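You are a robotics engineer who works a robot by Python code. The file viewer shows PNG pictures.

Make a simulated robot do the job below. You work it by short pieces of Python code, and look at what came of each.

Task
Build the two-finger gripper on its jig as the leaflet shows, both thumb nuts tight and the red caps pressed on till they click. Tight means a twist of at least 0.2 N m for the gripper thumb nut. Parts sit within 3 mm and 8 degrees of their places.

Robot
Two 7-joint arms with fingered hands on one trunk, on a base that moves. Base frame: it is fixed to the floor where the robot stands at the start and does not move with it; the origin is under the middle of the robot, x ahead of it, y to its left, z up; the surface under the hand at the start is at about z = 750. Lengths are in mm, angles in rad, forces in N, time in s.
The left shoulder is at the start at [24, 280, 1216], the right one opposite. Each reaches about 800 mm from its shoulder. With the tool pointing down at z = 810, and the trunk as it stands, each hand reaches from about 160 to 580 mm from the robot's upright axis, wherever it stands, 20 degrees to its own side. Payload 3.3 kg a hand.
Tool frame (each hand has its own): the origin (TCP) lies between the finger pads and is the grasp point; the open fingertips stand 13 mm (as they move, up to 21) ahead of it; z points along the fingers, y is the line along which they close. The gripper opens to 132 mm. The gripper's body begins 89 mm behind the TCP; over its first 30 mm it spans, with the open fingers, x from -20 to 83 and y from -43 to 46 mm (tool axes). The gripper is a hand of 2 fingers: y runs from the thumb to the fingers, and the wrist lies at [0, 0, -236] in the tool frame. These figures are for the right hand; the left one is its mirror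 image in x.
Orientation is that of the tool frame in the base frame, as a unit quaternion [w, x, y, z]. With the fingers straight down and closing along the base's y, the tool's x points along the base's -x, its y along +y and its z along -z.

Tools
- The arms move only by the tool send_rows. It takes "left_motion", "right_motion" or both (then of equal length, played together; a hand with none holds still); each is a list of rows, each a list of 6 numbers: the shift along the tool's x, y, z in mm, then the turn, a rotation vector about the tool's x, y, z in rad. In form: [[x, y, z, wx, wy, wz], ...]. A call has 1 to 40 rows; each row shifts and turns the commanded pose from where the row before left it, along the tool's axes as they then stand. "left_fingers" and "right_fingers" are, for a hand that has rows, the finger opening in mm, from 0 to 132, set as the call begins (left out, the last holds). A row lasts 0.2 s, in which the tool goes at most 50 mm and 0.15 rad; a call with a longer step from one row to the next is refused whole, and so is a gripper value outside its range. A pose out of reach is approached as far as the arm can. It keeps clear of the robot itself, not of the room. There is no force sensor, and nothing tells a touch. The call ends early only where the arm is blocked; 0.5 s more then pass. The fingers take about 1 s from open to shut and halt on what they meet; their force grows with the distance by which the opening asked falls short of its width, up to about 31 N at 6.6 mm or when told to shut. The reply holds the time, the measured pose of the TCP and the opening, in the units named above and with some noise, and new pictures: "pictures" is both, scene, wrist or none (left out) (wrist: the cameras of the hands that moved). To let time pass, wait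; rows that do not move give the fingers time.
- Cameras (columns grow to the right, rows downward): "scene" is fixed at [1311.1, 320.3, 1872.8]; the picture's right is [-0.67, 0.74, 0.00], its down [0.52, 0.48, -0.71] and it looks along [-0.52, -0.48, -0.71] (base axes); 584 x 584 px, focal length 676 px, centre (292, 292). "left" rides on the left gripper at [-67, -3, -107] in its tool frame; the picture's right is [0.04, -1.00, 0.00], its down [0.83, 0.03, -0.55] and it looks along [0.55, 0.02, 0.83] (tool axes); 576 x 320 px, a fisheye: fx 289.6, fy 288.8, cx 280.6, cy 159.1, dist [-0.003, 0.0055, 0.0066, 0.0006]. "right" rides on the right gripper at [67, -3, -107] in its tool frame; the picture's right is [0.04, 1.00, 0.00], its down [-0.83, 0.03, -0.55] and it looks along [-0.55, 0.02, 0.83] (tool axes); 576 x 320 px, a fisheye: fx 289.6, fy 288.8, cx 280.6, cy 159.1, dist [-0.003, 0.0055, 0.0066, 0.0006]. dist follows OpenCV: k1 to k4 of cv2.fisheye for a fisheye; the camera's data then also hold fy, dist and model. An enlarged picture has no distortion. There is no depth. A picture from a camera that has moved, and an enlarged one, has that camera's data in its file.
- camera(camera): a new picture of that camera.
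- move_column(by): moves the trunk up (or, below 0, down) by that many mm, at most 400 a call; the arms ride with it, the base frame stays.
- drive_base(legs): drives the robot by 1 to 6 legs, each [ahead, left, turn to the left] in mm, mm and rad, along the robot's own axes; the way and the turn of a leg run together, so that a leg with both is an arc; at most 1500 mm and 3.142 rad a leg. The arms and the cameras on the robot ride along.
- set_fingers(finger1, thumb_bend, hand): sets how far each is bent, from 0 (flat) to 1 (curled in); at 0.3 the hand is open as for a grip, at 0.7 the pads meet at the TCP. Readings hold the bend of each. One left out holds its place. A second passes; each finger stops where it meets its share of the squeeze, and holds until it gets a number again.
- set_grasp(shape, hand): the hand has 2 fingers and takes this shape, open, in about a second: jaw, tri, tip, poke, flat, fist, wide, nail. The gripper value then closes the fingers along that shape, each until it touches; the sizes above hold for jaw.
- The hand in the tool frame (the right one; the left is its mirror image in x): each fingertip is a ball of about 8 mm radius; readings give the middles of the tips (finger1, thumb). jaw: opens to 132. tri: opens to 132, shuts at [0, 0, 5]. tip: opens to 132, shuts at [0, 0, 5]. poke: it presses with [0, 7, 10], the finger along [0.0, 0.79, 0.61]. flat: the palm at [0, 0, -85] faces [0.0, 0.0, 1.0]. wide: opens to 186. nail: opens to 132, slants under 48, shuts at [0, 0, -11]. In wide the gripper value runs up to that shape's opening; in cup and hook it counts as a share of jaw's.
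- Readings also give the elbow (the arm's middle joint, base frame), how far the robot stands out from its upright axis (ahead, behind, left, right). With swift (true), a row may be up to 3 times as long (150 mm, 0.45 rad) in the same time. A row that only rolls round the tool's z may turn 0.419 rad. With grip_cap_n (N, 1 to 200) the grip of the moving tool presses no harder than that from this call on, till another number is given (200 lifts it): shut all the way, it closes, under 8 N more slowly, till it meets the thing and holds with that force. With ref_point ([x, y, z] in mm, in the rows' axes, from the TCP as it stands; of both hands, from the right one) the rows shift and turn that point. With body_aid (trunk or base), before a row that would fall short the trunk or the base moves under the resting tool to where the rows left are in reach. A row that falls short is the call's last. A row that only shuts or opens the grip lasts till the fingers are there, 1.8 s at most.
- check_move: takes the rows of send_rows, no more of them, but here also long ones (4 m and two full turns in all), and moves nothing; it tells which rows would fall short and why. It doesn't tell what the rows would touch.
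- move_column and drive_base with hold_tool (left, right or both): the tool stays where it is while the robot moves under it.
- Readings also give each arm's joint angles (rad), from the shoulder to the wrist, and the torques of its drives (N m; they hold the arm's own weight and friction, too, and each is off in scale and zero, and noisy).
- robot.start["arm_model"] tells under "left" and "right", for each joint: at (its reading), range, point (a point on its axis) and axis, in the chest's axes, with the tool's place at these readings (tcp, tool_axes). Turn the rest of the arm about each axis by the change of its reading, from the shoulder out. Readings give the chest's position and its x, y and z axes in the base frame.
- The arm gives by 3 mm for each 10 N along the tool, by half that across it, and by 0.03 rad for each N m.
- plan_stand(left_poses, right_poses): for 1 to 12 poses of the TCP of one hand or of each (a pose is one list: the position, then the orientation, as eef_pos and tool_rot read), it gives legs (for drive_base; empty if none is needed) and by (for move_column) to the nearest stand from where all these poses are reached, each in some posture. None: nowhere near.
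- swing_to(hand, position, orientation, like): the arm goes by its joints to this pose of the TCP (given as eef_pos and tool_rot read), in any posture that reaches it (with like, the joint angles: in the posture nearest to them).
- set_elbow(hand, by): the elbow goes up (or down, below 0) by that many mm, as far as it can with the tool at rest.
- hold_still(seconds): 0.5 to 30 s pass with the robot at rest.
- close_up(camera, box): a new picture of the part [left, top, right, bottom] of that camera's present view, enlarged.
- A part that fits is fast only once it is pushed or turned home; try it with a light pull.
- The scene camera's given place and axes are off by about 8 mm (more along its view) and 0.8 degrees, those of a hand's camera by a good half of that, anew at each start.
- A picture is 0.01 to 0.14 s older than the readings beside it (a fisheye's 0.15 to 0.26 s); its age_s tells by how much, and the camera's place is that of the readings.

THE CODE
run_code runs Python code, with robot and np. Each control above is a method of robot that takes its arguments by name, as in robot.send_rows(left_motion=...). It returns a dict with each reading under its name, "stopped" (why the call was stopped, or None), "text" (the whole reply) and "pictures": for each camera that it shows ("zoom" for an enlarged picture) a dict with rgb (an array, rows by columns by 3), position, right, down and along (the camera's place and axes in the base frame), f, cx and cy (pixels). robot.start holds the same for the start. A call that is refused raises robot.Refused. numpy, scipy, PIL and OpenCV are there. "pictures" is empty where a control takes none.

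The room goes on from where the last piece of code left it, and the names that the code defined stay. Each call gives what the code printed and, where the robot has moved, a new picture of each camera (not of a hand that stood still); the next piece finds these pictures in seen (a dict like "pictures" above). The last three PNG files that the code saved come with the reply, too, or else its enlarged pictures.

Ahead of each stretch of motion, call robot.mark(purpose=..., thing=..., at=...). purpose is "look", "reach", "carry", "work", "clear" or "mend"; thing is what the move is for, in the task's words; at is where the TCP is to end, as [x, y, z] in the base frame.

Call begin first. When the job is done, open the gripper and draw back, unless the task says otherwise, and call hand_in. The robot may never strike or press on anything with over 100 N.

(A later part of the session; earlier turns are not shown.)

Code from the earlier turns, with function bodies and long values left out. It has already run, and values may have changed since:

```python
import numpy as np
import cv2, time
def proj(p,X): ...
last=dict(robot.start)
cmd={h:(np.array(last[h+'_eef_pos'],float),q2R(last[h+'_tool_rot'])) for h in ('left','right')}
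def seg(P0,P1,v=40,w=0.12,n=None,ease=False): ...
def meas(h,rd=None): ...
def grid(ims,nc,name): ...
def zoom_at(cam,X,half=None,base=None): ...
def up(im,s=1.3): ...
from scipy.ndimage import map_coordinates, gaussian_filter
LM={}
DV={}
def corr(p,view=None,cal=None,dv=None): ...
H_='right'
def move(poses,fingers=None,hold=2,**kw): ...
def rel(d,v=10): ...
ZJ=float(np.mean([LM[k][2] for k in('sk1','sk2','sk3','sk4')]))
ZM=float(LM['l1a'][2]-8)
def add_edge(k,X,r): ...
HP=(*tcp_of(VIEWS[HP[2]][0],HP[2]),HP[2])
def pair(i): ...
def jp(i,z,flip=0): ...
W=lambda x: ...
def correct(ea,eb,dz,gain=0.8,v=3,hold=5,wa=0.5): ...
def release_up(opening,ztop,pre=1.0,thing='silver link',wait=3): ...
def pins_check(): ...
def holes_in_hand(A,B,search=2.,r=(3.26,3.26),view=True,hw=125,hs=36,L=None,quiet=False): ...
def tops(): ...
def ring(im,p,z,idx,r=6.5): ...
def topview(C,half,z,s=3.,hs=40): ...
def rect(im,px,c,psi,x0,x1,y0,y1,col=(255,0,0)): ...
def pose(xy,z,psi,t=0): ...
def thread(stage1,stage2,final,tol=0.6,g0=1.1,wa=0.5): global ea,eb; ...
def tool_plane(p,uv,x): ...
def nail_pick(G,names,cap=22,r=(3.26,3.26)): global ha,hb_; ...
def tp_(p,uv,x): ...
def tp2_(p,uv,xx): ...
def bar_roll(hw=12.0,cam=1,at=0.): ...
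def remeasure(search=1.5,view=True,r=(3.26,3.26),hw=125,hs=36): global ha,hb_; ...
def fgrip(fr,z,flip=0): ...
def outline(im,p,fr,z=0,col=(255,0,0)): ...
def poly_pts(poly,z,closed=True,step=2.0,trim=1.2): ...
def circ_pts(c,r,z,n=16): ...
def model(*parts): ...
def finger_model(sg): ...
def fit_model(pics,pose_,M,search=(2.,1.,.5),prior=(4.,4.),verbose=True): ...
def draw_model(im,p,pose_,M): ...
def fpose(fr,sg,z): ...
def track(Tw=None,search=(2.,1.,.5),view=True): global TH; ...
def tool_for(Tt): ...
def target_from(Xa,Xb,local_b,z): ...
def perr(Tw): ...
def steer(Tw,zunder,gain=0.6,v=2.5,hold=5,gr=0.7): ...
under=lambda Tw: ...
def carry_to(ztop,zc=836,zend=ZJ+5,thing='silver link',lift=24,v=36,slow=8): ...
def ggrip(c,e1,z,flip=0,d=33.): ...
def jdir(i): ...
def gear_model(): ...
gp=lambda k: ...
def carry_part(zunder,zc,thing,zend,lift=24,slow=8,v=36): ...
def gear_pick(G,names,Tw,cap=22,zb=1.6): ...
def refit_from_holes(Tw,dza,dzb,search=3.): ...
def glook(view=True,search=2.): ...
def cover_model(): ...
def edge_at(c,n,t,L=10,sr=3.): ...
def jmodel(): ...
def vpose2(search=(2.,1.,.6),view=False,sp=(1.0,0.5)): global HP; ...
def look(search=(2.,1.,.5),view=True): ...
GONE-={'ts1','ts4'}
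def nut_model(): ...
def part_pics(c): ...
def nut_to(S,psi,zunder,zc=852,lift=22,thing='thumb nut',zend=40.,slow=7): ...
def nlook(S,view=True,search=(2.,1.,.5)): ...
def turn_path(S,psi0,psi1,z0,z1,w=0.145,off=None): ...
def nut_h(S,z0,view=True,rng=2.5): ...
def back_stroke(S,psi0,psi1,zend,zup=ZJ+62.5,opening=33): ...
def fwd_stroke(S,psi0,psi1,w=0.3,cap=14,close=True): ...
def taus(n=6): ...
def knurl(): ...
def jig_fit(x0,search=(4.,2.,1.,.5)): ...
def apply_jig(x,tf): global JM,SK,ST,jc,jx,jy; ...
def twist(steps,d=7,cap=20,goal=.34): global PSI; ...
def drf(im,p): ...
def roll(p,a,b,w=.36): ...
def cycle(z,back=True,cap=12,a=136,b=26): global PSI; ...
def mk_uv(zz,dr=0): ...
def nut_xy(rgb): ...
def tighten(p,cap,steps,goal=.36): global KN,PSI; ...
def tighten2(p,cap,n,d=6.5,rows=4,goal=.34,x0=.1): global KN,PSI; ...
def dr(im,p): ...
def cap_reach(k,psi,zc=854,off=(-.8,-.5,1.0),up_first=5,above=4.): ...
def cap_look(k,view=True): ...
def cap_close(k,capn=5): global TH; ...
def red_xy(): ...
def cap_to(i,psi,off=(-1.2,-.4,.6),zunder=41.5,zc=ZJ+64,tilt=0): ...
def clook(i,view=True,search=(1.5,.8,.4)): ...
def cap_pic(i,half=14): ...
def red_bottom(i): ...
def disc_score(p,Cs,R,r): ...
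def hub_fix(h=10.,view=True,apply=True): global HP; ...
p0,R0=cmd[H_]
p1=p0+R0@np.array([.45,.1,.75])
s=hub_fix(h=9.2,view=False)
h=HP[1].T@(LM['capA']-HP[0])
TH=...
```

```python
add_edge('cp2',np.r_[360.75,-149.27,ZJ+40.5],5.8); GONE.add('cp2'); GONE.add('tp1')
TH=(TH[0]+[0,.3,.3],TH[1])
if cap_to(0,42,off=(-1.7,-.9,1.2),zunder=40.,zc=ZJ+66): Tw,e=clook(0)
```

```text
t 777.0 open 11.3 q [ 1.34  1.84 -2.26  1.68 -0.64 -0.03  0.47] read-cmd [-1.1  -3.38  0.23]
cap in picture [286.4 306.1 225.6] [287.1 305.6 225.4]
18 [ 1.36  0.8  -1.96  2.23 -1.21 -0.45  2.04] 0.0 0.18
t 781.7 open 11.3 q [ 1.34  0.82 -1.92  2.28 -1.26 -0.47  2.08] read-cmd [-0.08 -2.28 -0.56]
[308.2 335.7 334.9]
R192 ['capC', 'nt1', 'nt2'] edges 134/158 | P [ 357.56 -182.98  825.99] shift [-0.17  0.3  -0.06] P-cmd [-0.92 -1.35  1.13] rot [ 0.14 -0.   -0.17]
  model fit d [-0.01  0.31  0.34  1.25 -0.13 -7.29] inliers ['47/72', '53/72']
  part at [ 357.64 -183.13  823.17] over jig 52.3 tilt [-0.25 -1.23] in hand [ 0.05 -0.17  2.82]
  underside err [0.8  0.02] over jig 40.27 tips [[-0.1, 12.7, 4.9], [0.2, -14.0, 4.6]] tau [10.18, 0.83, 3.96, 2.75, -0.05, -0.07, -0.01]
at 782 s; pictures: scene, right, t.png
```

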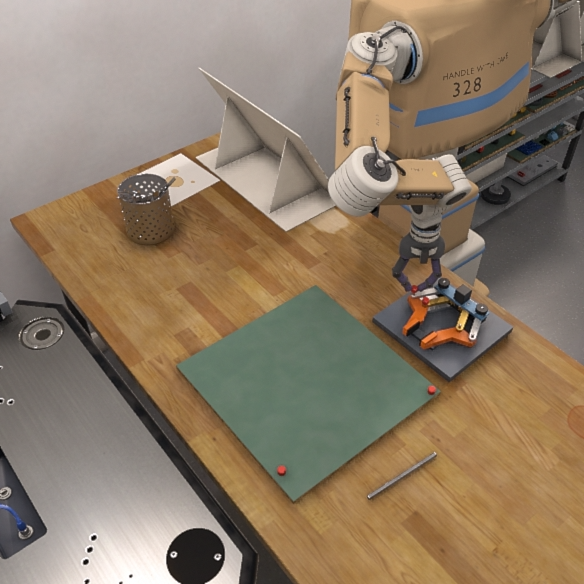

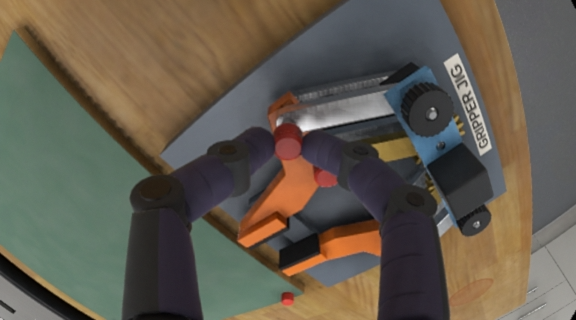

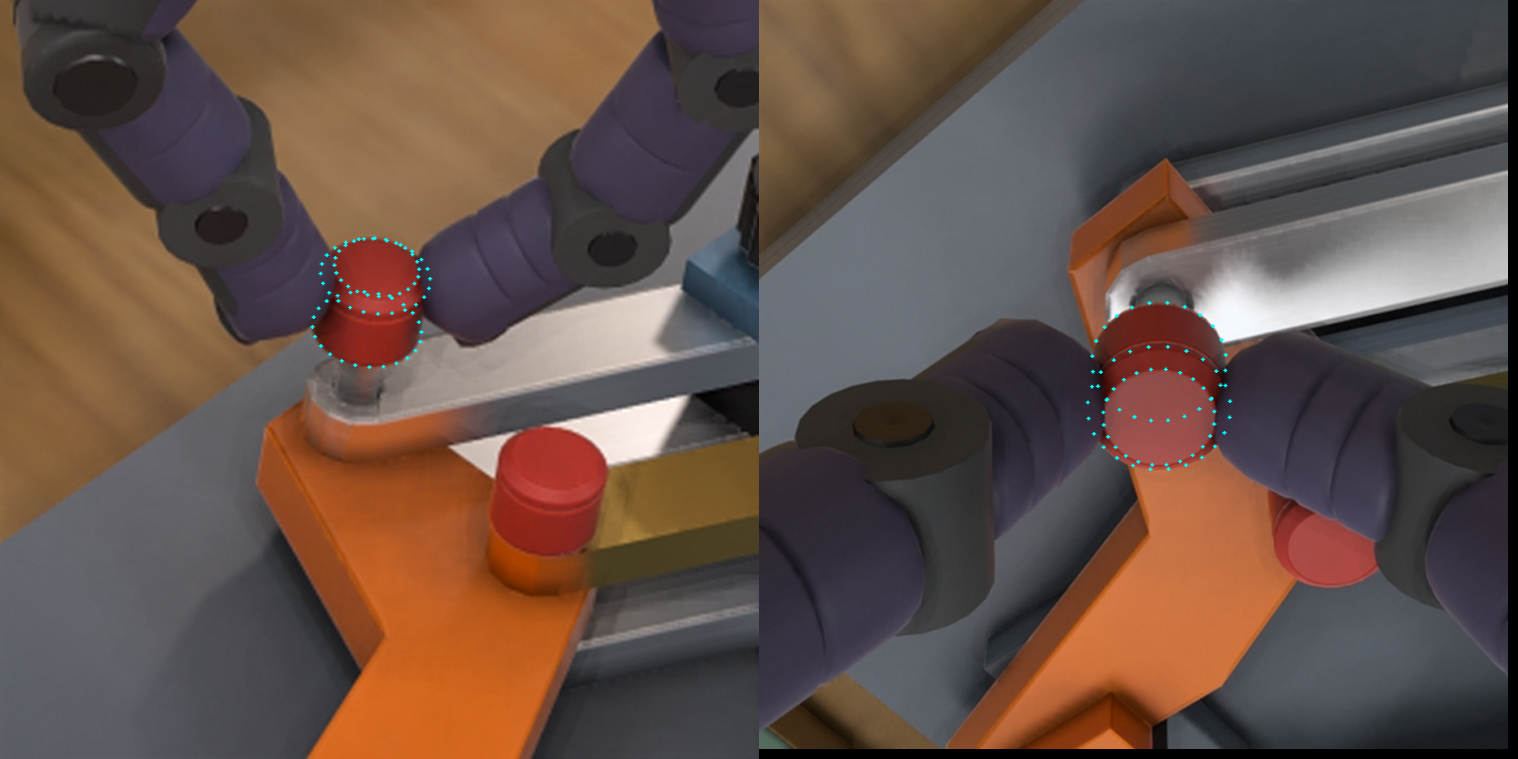

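```python
move(rel([-.3,0.05,-2.7],v=1.4),hold=3); Tw,e=clook(0,view=False)
if np.linalg.norm(e[:2])<.6:
    move(rel([0,0,-4.],v=1.4),hold=1); Tw,e=clook(0)
```

```text
t 782.8 open 11.3 q [ 1.33  0.82 -1.92  2.27 -1.26 -0.48  2.07] read-cmd [-0.18 -2.73  0.44]
R193 ['capC', 'nt1', 'nt2'] edges 124/162 | P [ 357.67 -183.23  823.64] shift [ 0.01  0.36 -0.23] P-cmd [-0.51 -1.66  1.48] rot [ 0.18  0.09 -0.16]
  model fit d [-0.08  0.03  0.1  -0.14  0.15 -7.5 ] inliers ['45/72', '49/72']
  part at [ 357.66 -183.33  820.93] over jig 50.0 tilt [-0.17 -1.11] in hand [ 0.08 -0.08  2.71]
  underside err [ 0.81 -0.21] over jig 38.03 tips [[-0.1, 12.7, 4.9], [0.2, -14.0, 4.6]] tau [10.15, 0.92, 3.85, 2.86, -0.09, -0.12, -0.02]
at 783 s; pictures: scene, 4103_zoom.png, 4104_zoom.png, 4106_zoom.png
```

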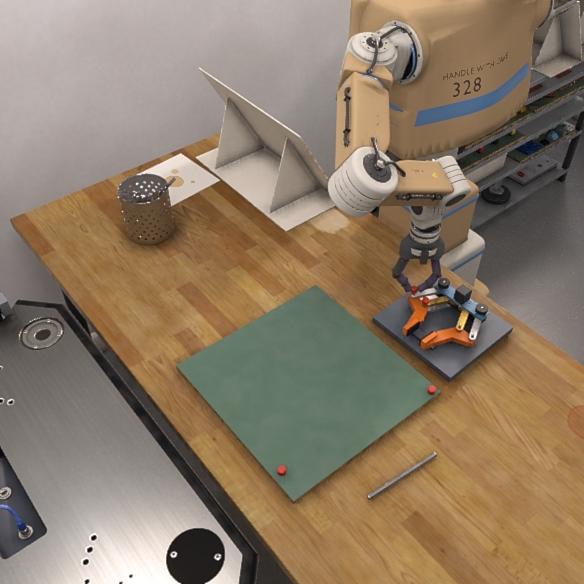

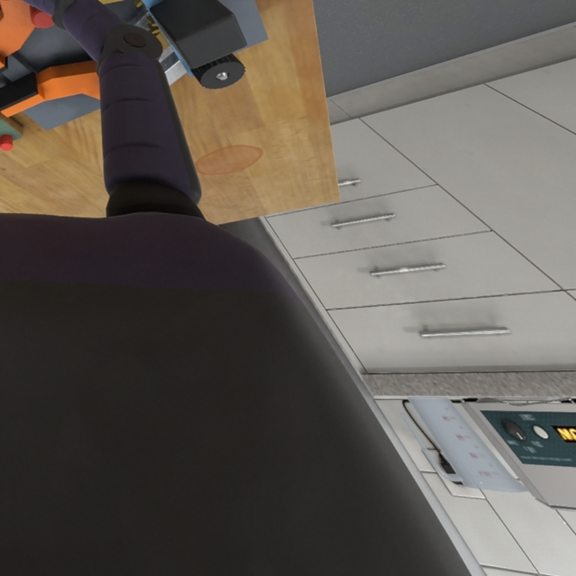

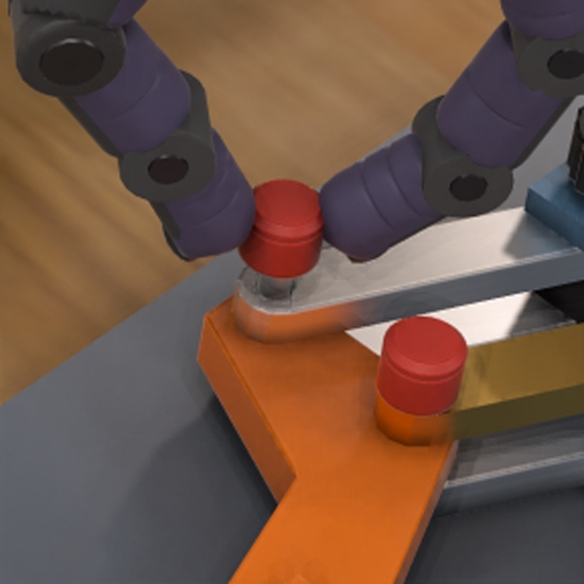

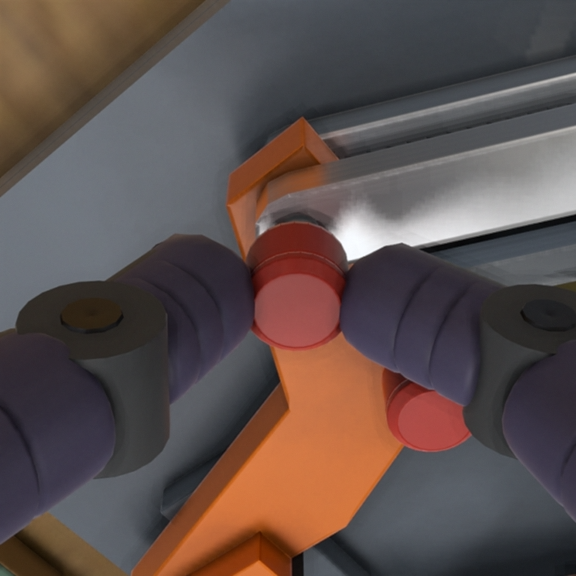

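```python
move(rel([-.6,0.15,-.6],v=1.4),hold=3); Tw,e=clook(0,view=False)
if np.linalg.norm(e[:2])<.6:
    move(rel([0,0,-4.],v=1.4),hold=1); Tw,e=clook(0)
else: Tw=track()
```

```text
t 783.7 open 11.3 q [ 1.33  0.81 -1.92  2.27 -1.26 -0.48  2.08] read-cmd [-0.48 -1.48  0.04]
R194 ['capC', 'nt1', 'nt2'] edges 131/165 | P [ 356.67 -183.07  823.08] shift [ 0.16  0.3  -0.06] P-cmd [-0.91 -1.65  1.52] rot [ 0.2   0.14 -0.15]
  model fit d [-0.   -0.02  0.01 -0.4   0.02 -7.01] inliers ['52/72', '51/72']
  part at [ 356.65 -183.16  820.38] over jig 49.5 tilt [-0.21 -0.72] in hand [ 0.08 -0.07  2.7 ]
  underside err [-0.2  -0.12] over jig 37.48 tips [[-0.1, 12.7, 4.9], [0.2, -14.0, 4.6]] tau [10.31, 1.12, 4.11, 2.9, -0.05, -0.13, -0.03]
t 784.6 open 9.4 q [ 1.32  0.81 -1.92  2.25 -1.24 -0.49  2.06] read-cmd [-0.38 -1.98  1.14]
R195 ['capC', 'nt1', 'nt2'] edges 136/160 | P [ 356.38 -183.21  819.74] shift [-0.11  0.19  0.06] P-cmd [-1.2  -1.79  2.18] rot [ 0.08  0.   -0.15]
  model fit d [ 0.01  0.65 -0.91 -1.89 -3.64 -3.43] inliers ['44/72', '40/72']
  part at [ 356.08 -182.5   816.12] over jig 45.2 tilt [-3.97  1.42] in hand [-0.25  0.73  3.62]
  underside err [0.02 0.1 ] over jig 33.25 tips [[-0.1, 12.7, 4.9], [0.2, -12.3, 4.4]] tau [9.76, 1.03, 3.88, 2.79, -0.09, -0.17, -0.01]
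at 785 s; pictures: scene, right, t.png
```

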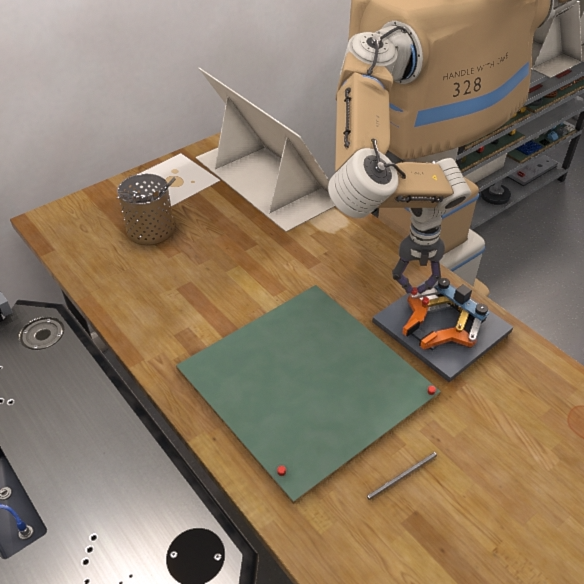

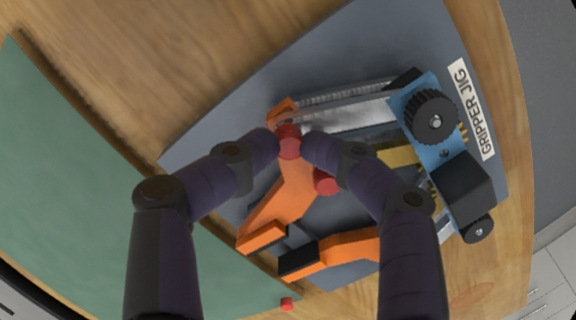

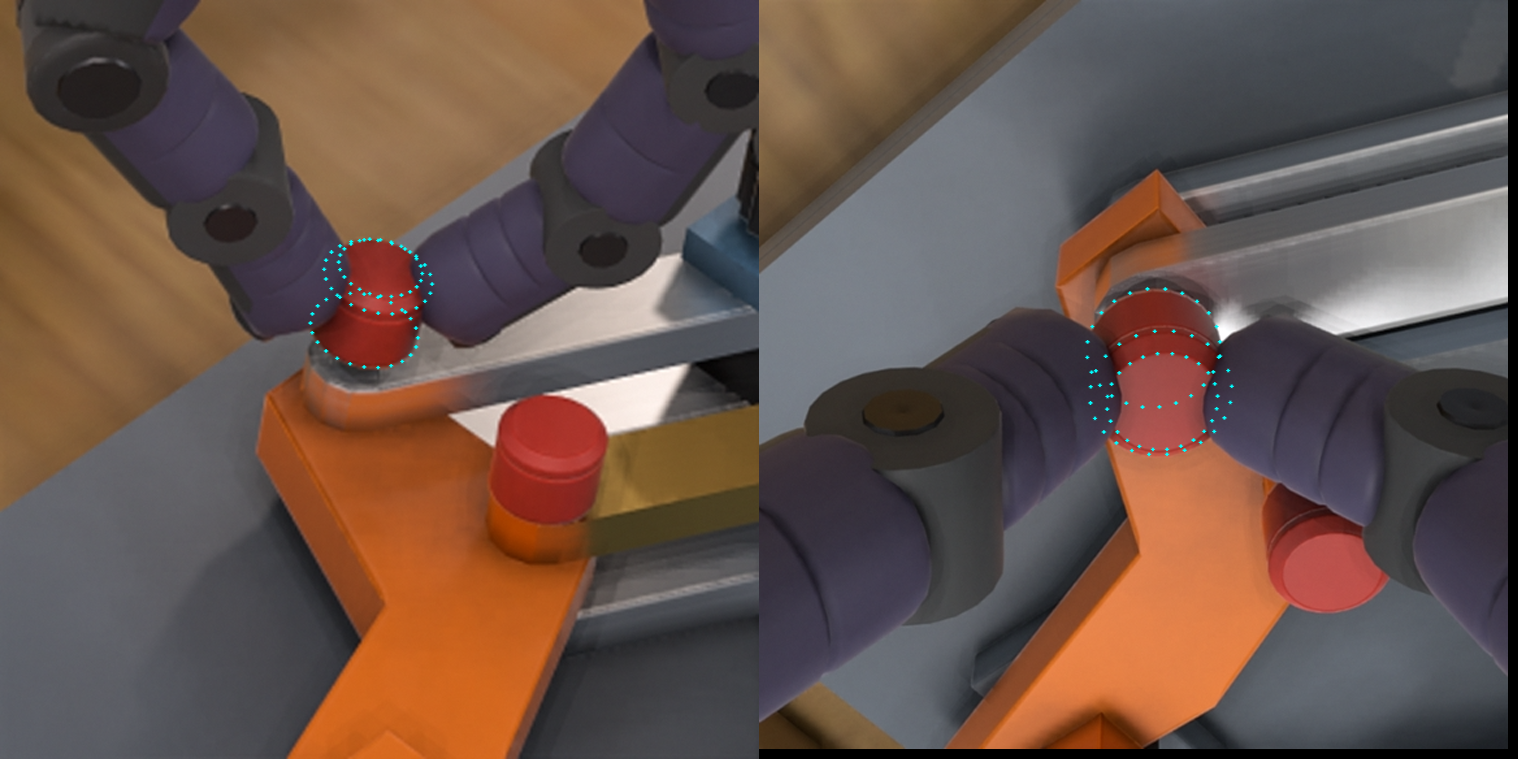

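```python
robot.mark(purpose='work',thing='red cap',at=[float(x) for x in cmd[H_][0]-[0,0,6]])
move(rel([.5,-.25,-4.2],v=1.4),hold=0)
move(rel([0,0,-5.6],v=1.9),hold=0,grip_cap_n=16); TH=(np.array([0,.2,2.2]),HP[1].T); Tw,e=clook(0)
```

```text
t 785.7 open 10.1 q [ 1.3   0.81 -1.93  2.24 -1.23 -0.5   2.04] read-cmd [-0.28 -1.93 -0.76]
t 786.6 open 11.0 q [ 1.29  0.82 -1.92  2.23 -1.22 -0.5   2.02] read-cmd [ 0.02 -0.63  1.74]
R196 ['capC', 'nt1', 'nt2'] edges 124/151 | P [ 357.62 -183.03  812.09] shift [ 0.03  0.3  -0.02] P-cmd [-0.46 -1.35  4.34] rot [ 0.28  0.11 -0.11]
  model fit d [-0.47  0.24  1.56 -0.45 -0.14  4.66] inliers ['38/72', '30/72']
  part at [ 357.   -182.59  811.45] over jig 40.6 tilt [-0.04  0.26] in hand [0.17 0.73 0.64]
  underside err [0.12 0.25] over jig 28.55 tips [[-0.2, 11.6, 4.3], [-0.1, -10.7, 4.6]] tau [8.38, 1.05, 2.54, 1.74, -0.22, -0.33, -0.08]
at 787 s; pictures: scene, right, t.png
```

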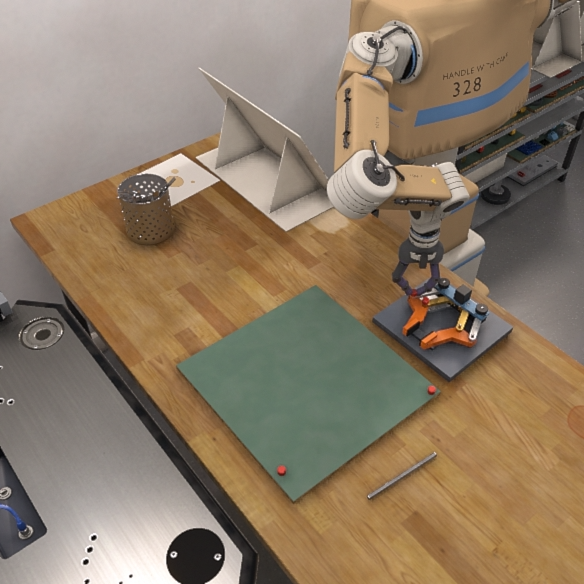

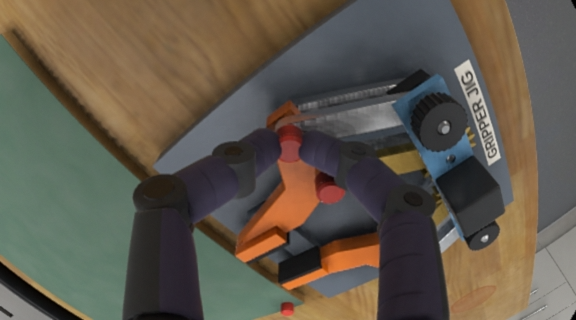

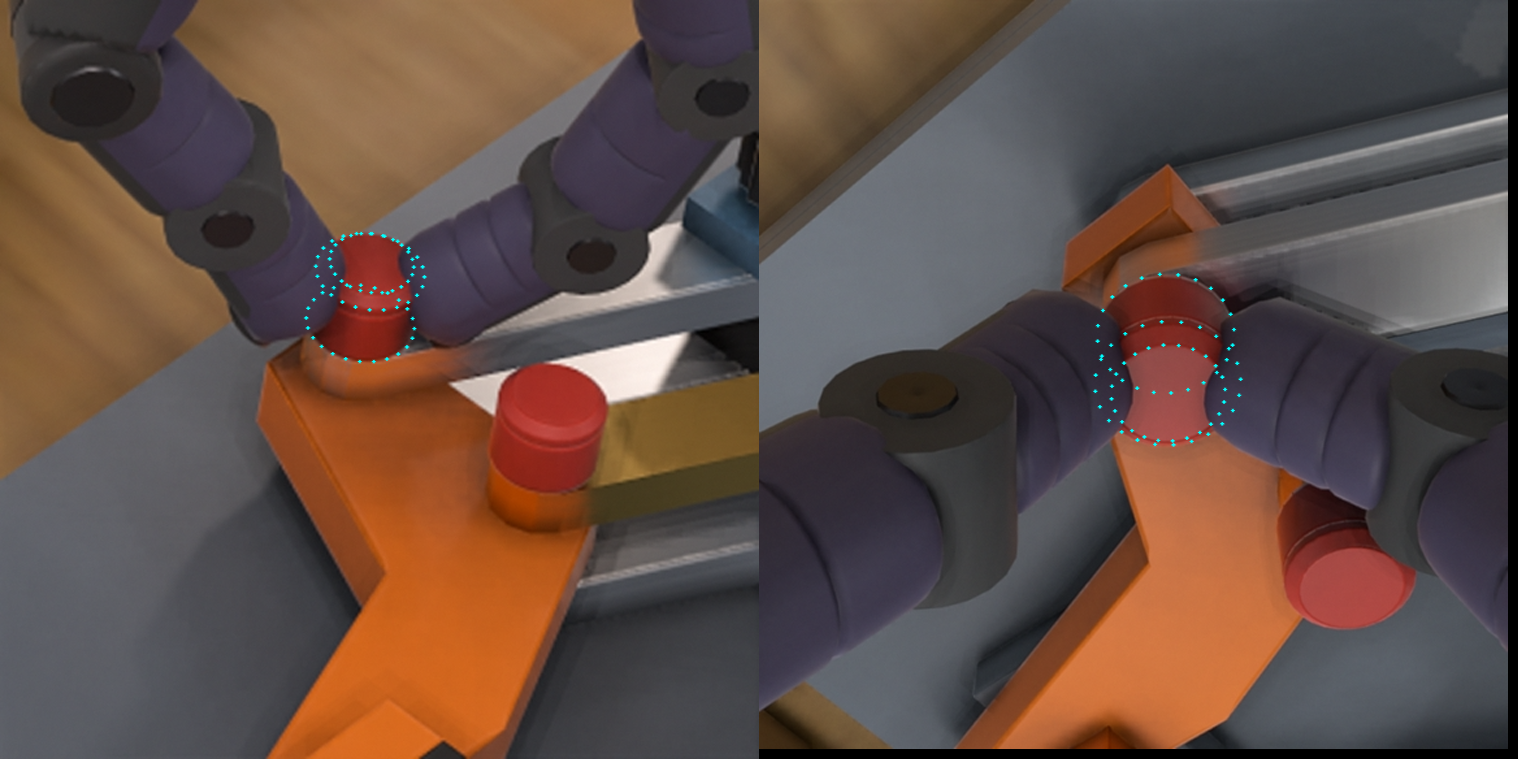

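```python
A0=cap_pic(0)
move(rel([0,0,7.2],v=1.45),hold=0,grip_cap_n=5); A1=cap_pic(0); print(last['right_fingertips'],last['right_joint torques'])
TH=(np.array([0,.3,4.]),HP[1].T); Tw,e=clook(0,view=False)
grid([up(A0,1.3),up(A1,1.3)],2,'t.png')
```

```text
t 787.7 open 7.8 q [ 1.3   0.81 -1.92  2.24 -1.24 -0.49  2.04] read-cmd [-0.88 -1.23 -1.36]
[[0.1, 12.2, 4.7], [-1.1, -12.0, 4.8]] [10.02, 0.04, 4.21, 2.76, 0.02, -0.17, -0.07]
R197 ['capC', 'nt1', 'nt2'] edges 125/152 | P [ 356.96 -183.46  813.94] shift [-0.06  0.29  0.01] P-cmd [-1.12 -1.79 -1.02] rot [ 0.18  0.04 -0.19]
  model fit d [-0.13  0.2   1.41  1.   -0.09 -3.98] inliers ['46/72', '39/72']
  part at [ 356.62 -183.1   811.35] over jig 40.4 tilt [-0.19 -0.89] in hand [0.02 0.49 2.59]
  underside err [-0.23 -0.02] over jig 28.45 tips [[0.1, 12.2, 4.7], [-1.1, -12.0, 4.8]] tau [10.02, 0.04, 4.21, 2.76, 0.02, -0.17, -0.07]
at 788 s; pictures: scene, right, t.png
```

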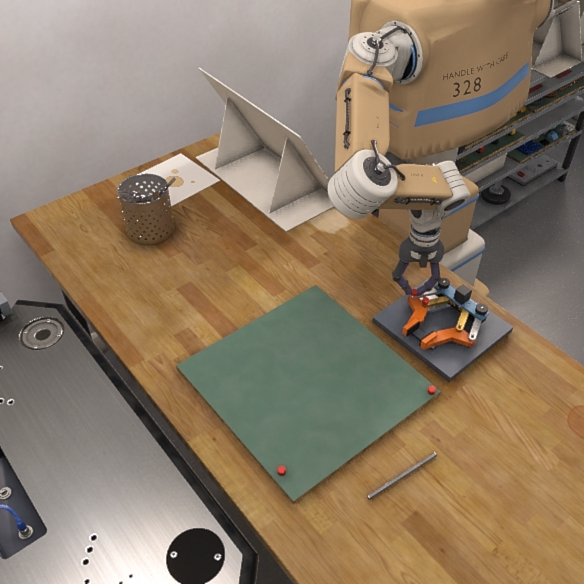

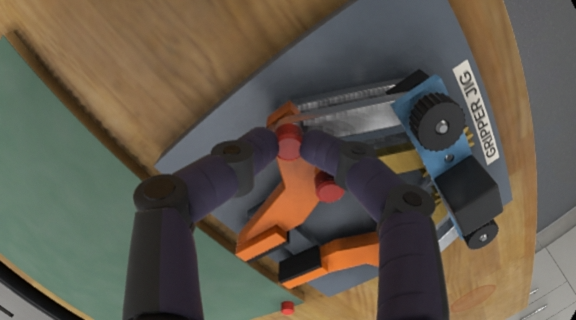

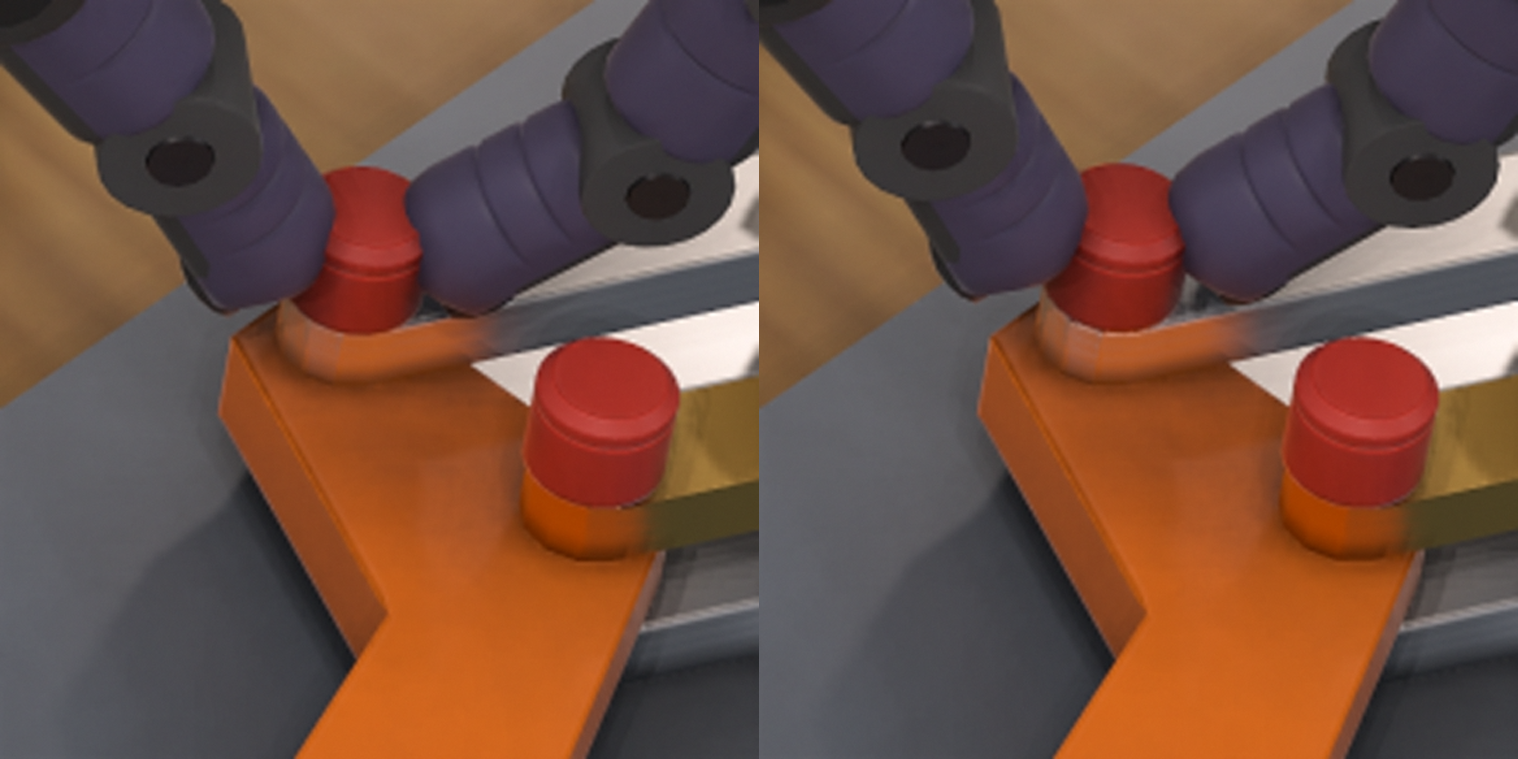

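```python
t0=np.array(last['right_joint torques'])
move(rel([0,0,2.5],v=1.25),hold=0); A2=cap_pic(0); print(last['right_fingertips'],np.array(last['right_joint torques'])-t0)
grid([up(A1,1.3),up(A2,1.3)],2,'t.png')
```

```text
t 788.6 open 8.2 q [ 1.31  0.81 -1.92  2.25 -1.24 -0.49  2.05] read-cmd [-0.48 -1.83  0.14]
[[-0.7, 10.6, 5.3], [-0.3, -10.8, 4.4]] [ 0.55  1.06  0.34  0.09  0.14  0.05 -0.01]
at 789 s; pictures: scene, t.png
```

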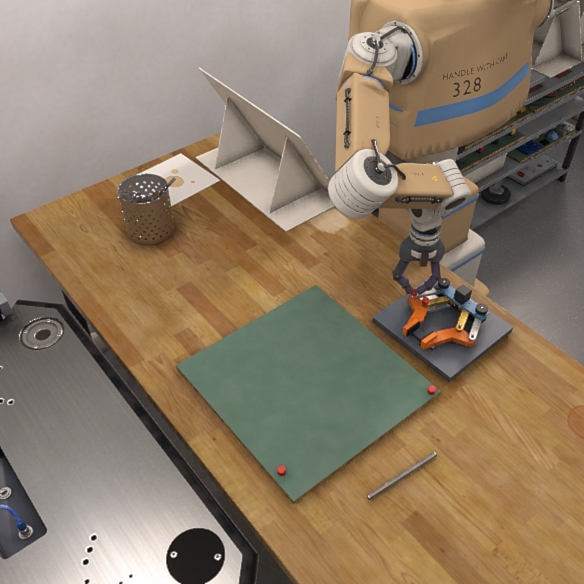

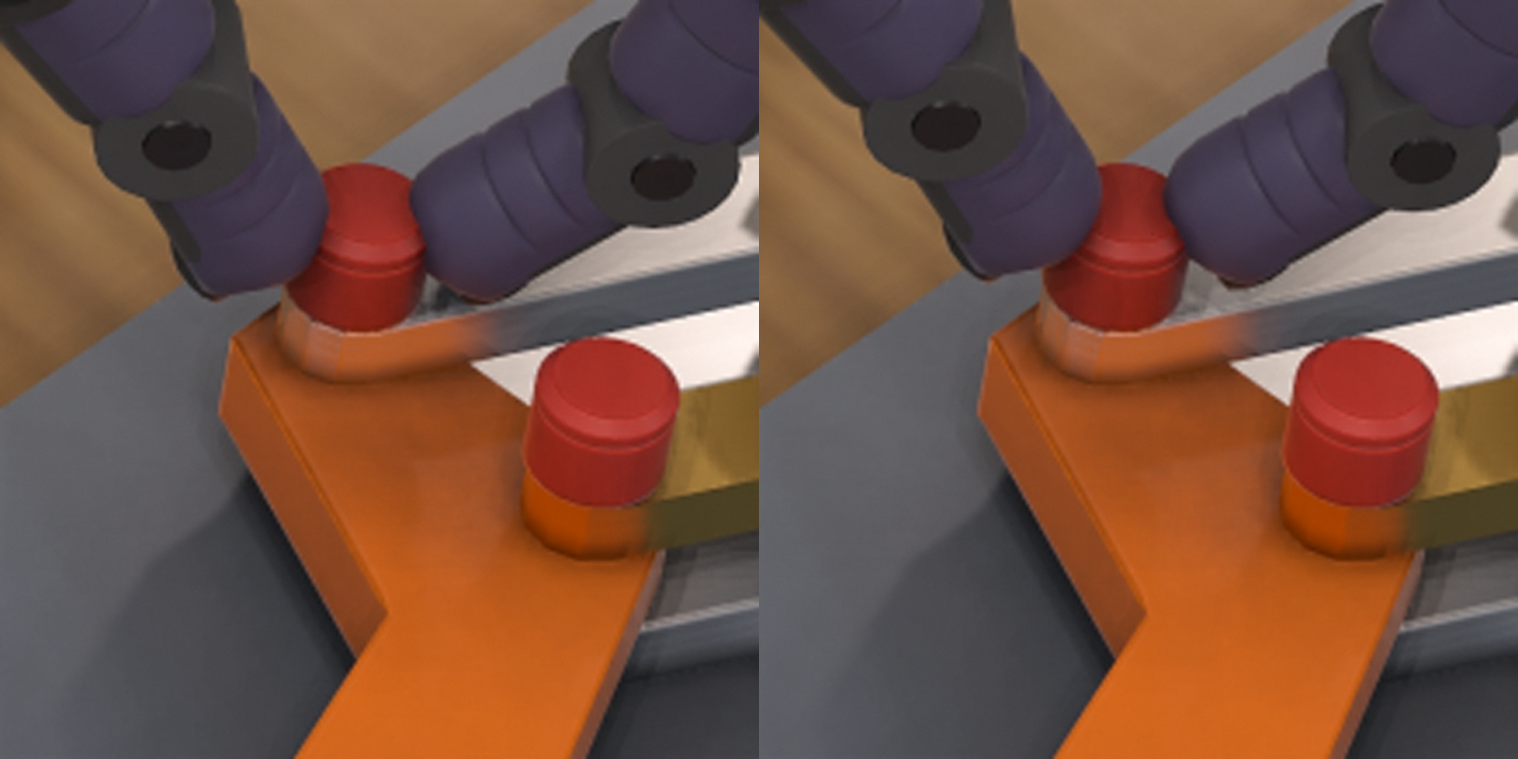

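```python
def top_press(i,xy=None):
    p0,R0=cmd[H_]; xy=p0[:2] if xy is None else xy
    robot.mark(purpose='work',thing='red cap',at=[float(xy[0]),float(xy[1]),float(ZJ+49.3)])
    move(seg((p0,R0),(np.r_[xy,ZJ+49.5],R0),v=2.5),hold=1,grip_cap_n=12); t=np.array(last['right_fingertips']); print('  tips',t.tolist())
    if t[0,1]-t[1,1]>19.5 or abs(t[0,1]+t[1,1])>5: print('fingers not shut on top'); return False
    t0=np.array(last['right_joint torques'])
    move(seg(cmd[H_],(np.r_[xy,ZJ+38.3],R0),v=2.3),hold=0,grip_cap_n=20); print('  give %.1f'%(meas(H_)[0][2]-cmd[H_][0][2]),np.array(last['right_joint torques'])-t0,last['right_fingertips'])
    global AP; AP=cap_pic(i)
    move(seg(cmd[H_],(np.r_[xy,ZJ+49.6],R0),v=4),hold=0,grip_cap_n=5); return True
def around(i,dxy=(0,0),offz=1.2):
    p0,R0=cmd[H_]; pg=np.r_[p0[:2]+dxy,ZJ+43.2-offz]
    robot.mark(purpose='reach',thing='red cap',at=[float(x) for x in pg])
    move([cmd[H_]]+seg(cmd[H_],(pg,R0),v=3),fingers=24,hold=2)
    global TH
    vpose2(); TH=(HP[1].T@(np.r_[LM['tp%d'%(i+1)][:2],ZJ+40.5]-HP[0]),HP[1].T); return track(search=(1.2,.7,.4))
if top_press(0): Tw=around(0)
```

```text
t 789.7 open 4.9 q [ 1.32  0.82 -1.92  2.26 -1.25 -0.49  2.06] read-cmd [ 0.12 -1.03 -1.  ]
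  tips [[0.1, 7.2, 3.8], [-0.1, -6.1, 3.8]]
t 791.0 open 8.3 q [ 1.31  0.81 -1.91  2.24 -1.25 -0.49  2.05] read-cmd [-0.98  0.47  9.  ]
  give 9.0 [-4.86 -1.83 -2.55 -2.96  1.11 -0.38  0.1 ] [[0.1, 7.2, 3.8], [-0.4, -8.0, 3.0]]
t 792.1 open 5.9 q [ 1.31  0.81 -1.91  2.26 -1.26 -0.48  2.07] read-cmd [-1.88 -1.63 -1.  ]
t 794.0 open 23.5 q [ 1.29  0.81 -1.91  2.23 -1.24 -0.5   2.04] read-cmd [-1.18 -1.83  0.5 ]
R198 ['capC', 'nt1', 'nt2'] edges 135/158 | P [ 355.94 -182.45  813.42] shift [-0.06  0.28  0.02] P-cmd [-2.14 -0.78  0.52] rot [ 0.2   0.03 -0.21]
  model fit d [-0.04 -0.14  0.06  1.29 -0.06 -5.92] inliers ['51/72', '49/72']
  part at [ 356.84 -183.14  811.46] over jig 40.6 tilt [-0.13 -1.28] in hand [-0.21 -1.12  1.96]
at 794 s; pictures: scene, right, t.png
```

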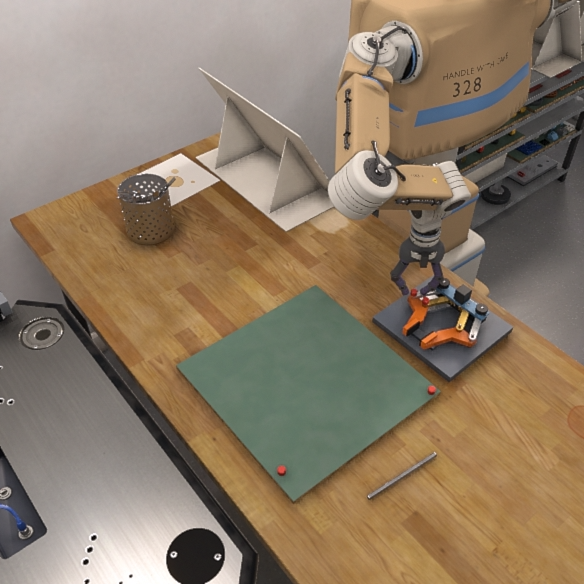

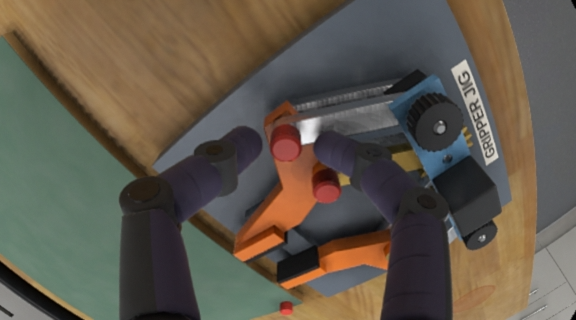

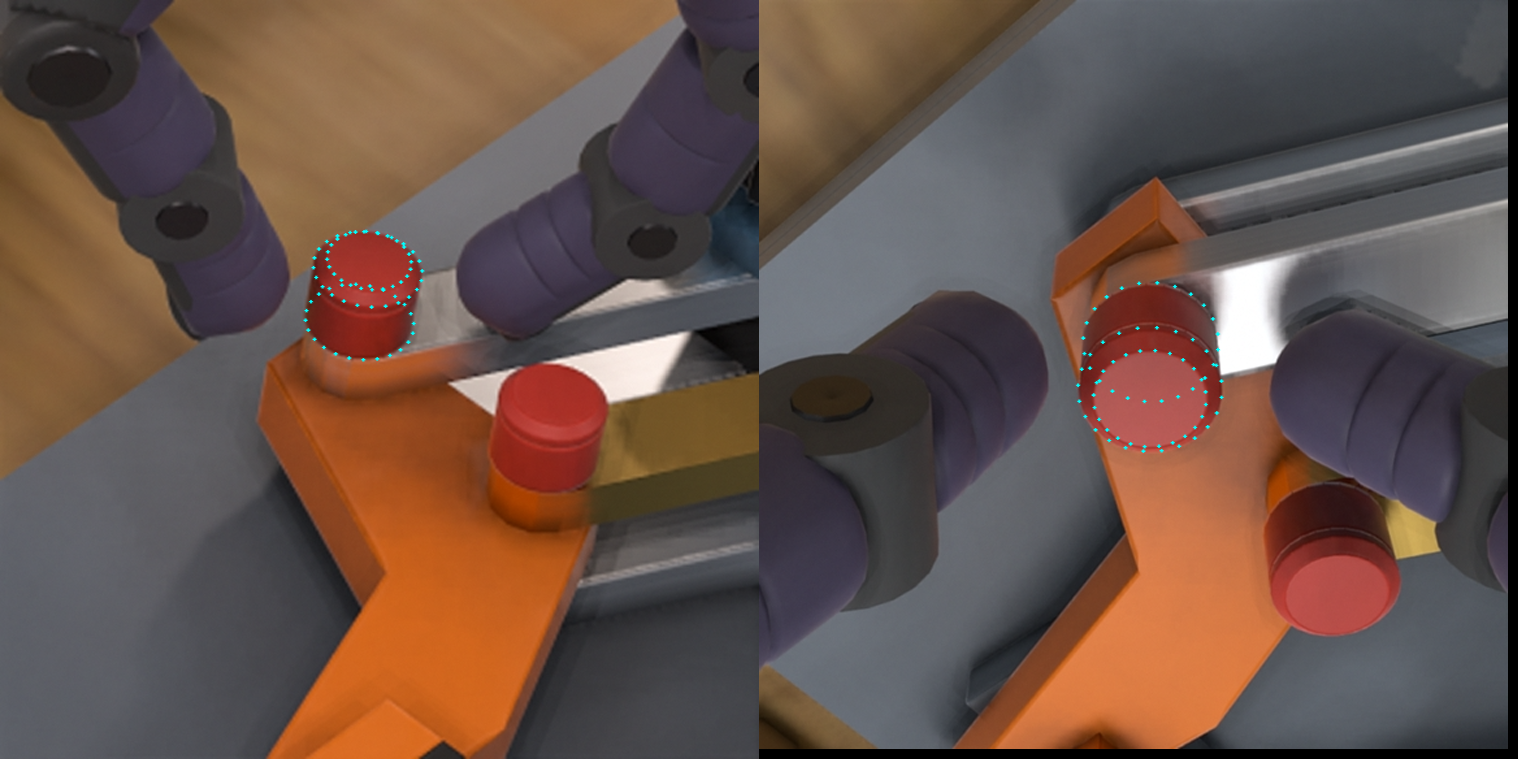

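```python
def pull(i,h,lift=3.2):
    p0,R0=cmd[H_]; p1=p0+R0@np.array([.5*h[0],.6*h[1],-.4])
    robot.mark(purpose='work',thing='red cap',at=[float(x) for x in p1+[0,0,3]])
    move([(p1,R0)],hold=0); move([(p1,R0)],fingers=0,hold=0,grip_cap_n=5); A0=cap_pic(i); t0=np.array(last['right_joint torques']); print(last['right_fingertips'],t0)
    move(rel([0,0,lift],v=1.1),hold=0); A1=cap_pic(i); print(last['right_fingertips'],np.array(last['right_joint torques'])-t0)
    grid([up(A0,1.3),up(A1,1.3)],2,'t.png'); return A0,A1
A0,A1=pull(0,TH[0])
```

```text
t 794.5 open 23.5 q [ 1.29  0.82 -1.91  2.24 -1.24 -0.5   2.04] read-cmd [-1.01 -1.5  -0.5 ]
t 795.6 open 10.6 q [ 1.29  0.82 -1.91  2.24 -1.24 -0.5   2.04] read-cmd [-0.91 -1.4  -0.7 ]
[[-0.1, 13.8, 5.0], [-0.4, -12.5, 4.9]] [10.02  0.53  3.93  3.29 -0.06 -0.21  0.05]
t 796.6 open 9.6 q [ 1.32  0.81 -1.93  2.24 -1.23 -0.49  2.05] read-cmd [-1.61 -1.8   1.  ]
[[-0.4, 12.4, 5.3], [0.0, -12.3, 4.0]] [ 0.76  0.51  0.27 -0.26 -0.02  0.16 -0.03]
at 797 s; pictures: scene, right, t.png
```

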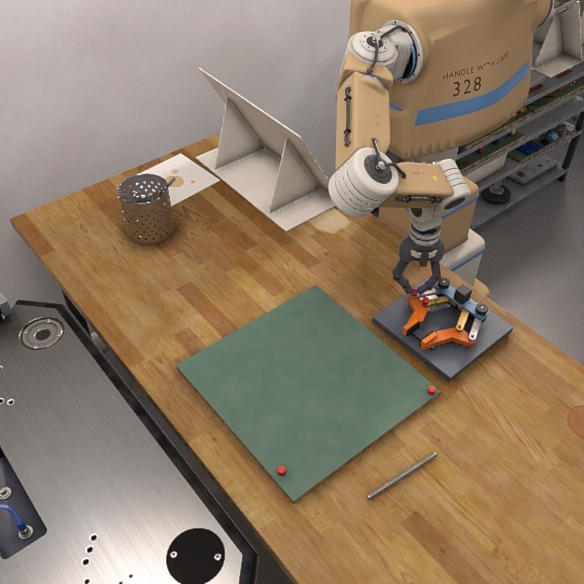

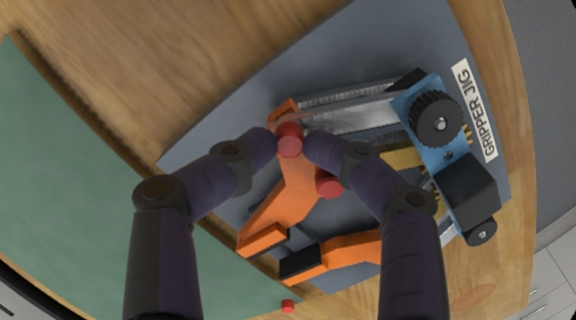

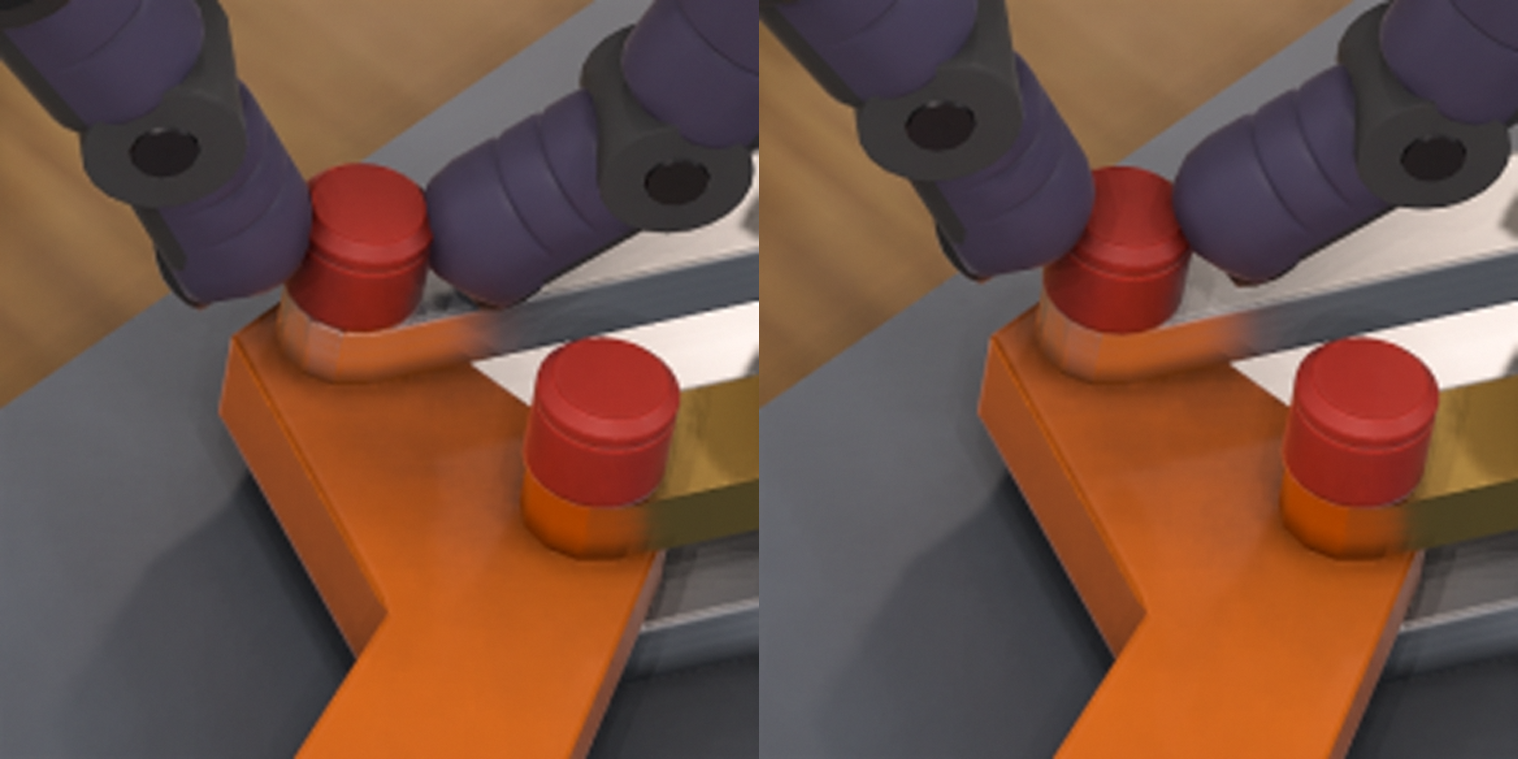

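```python
release_up(26,ZJ+60,pre=.3,thing='red cap',wait=2)
cap_reach('capC',42,zc=ZJ+66,off=(-1.2,-1.4,-.3),above=3.)
```

```text
t 798.5 open 28.1 q [ 1.38  0.81 -1.96  2.29 -1.24 -0.46  2.1 ] read-cmd [-1.71 -1.9  -0.4 ]
12 [ 1.35  0.67 -2.    1.01 -0.99  0.13  1.08] 0.0 0.23
t 801.9 open 28.1 q [ 1.36  0.71 -1.97  1.09 -1.01  0.09  1.1 ] read-cmd [-0.75 -1.    0.98]
R199 capC:0.00 | P [527.37 -13.89 780.87] P-cmd [-0.18  0.11 -0.15] rot [ 0.1   0.09 -0.17]
cap in tool [ 1.76 -0.46  5.97] [[0.3, 21.5, 5.3], [0.3, -21.1, 3.8]] TCP over mat 18.05
at 802 s; pictures: scene, right, t.png
```

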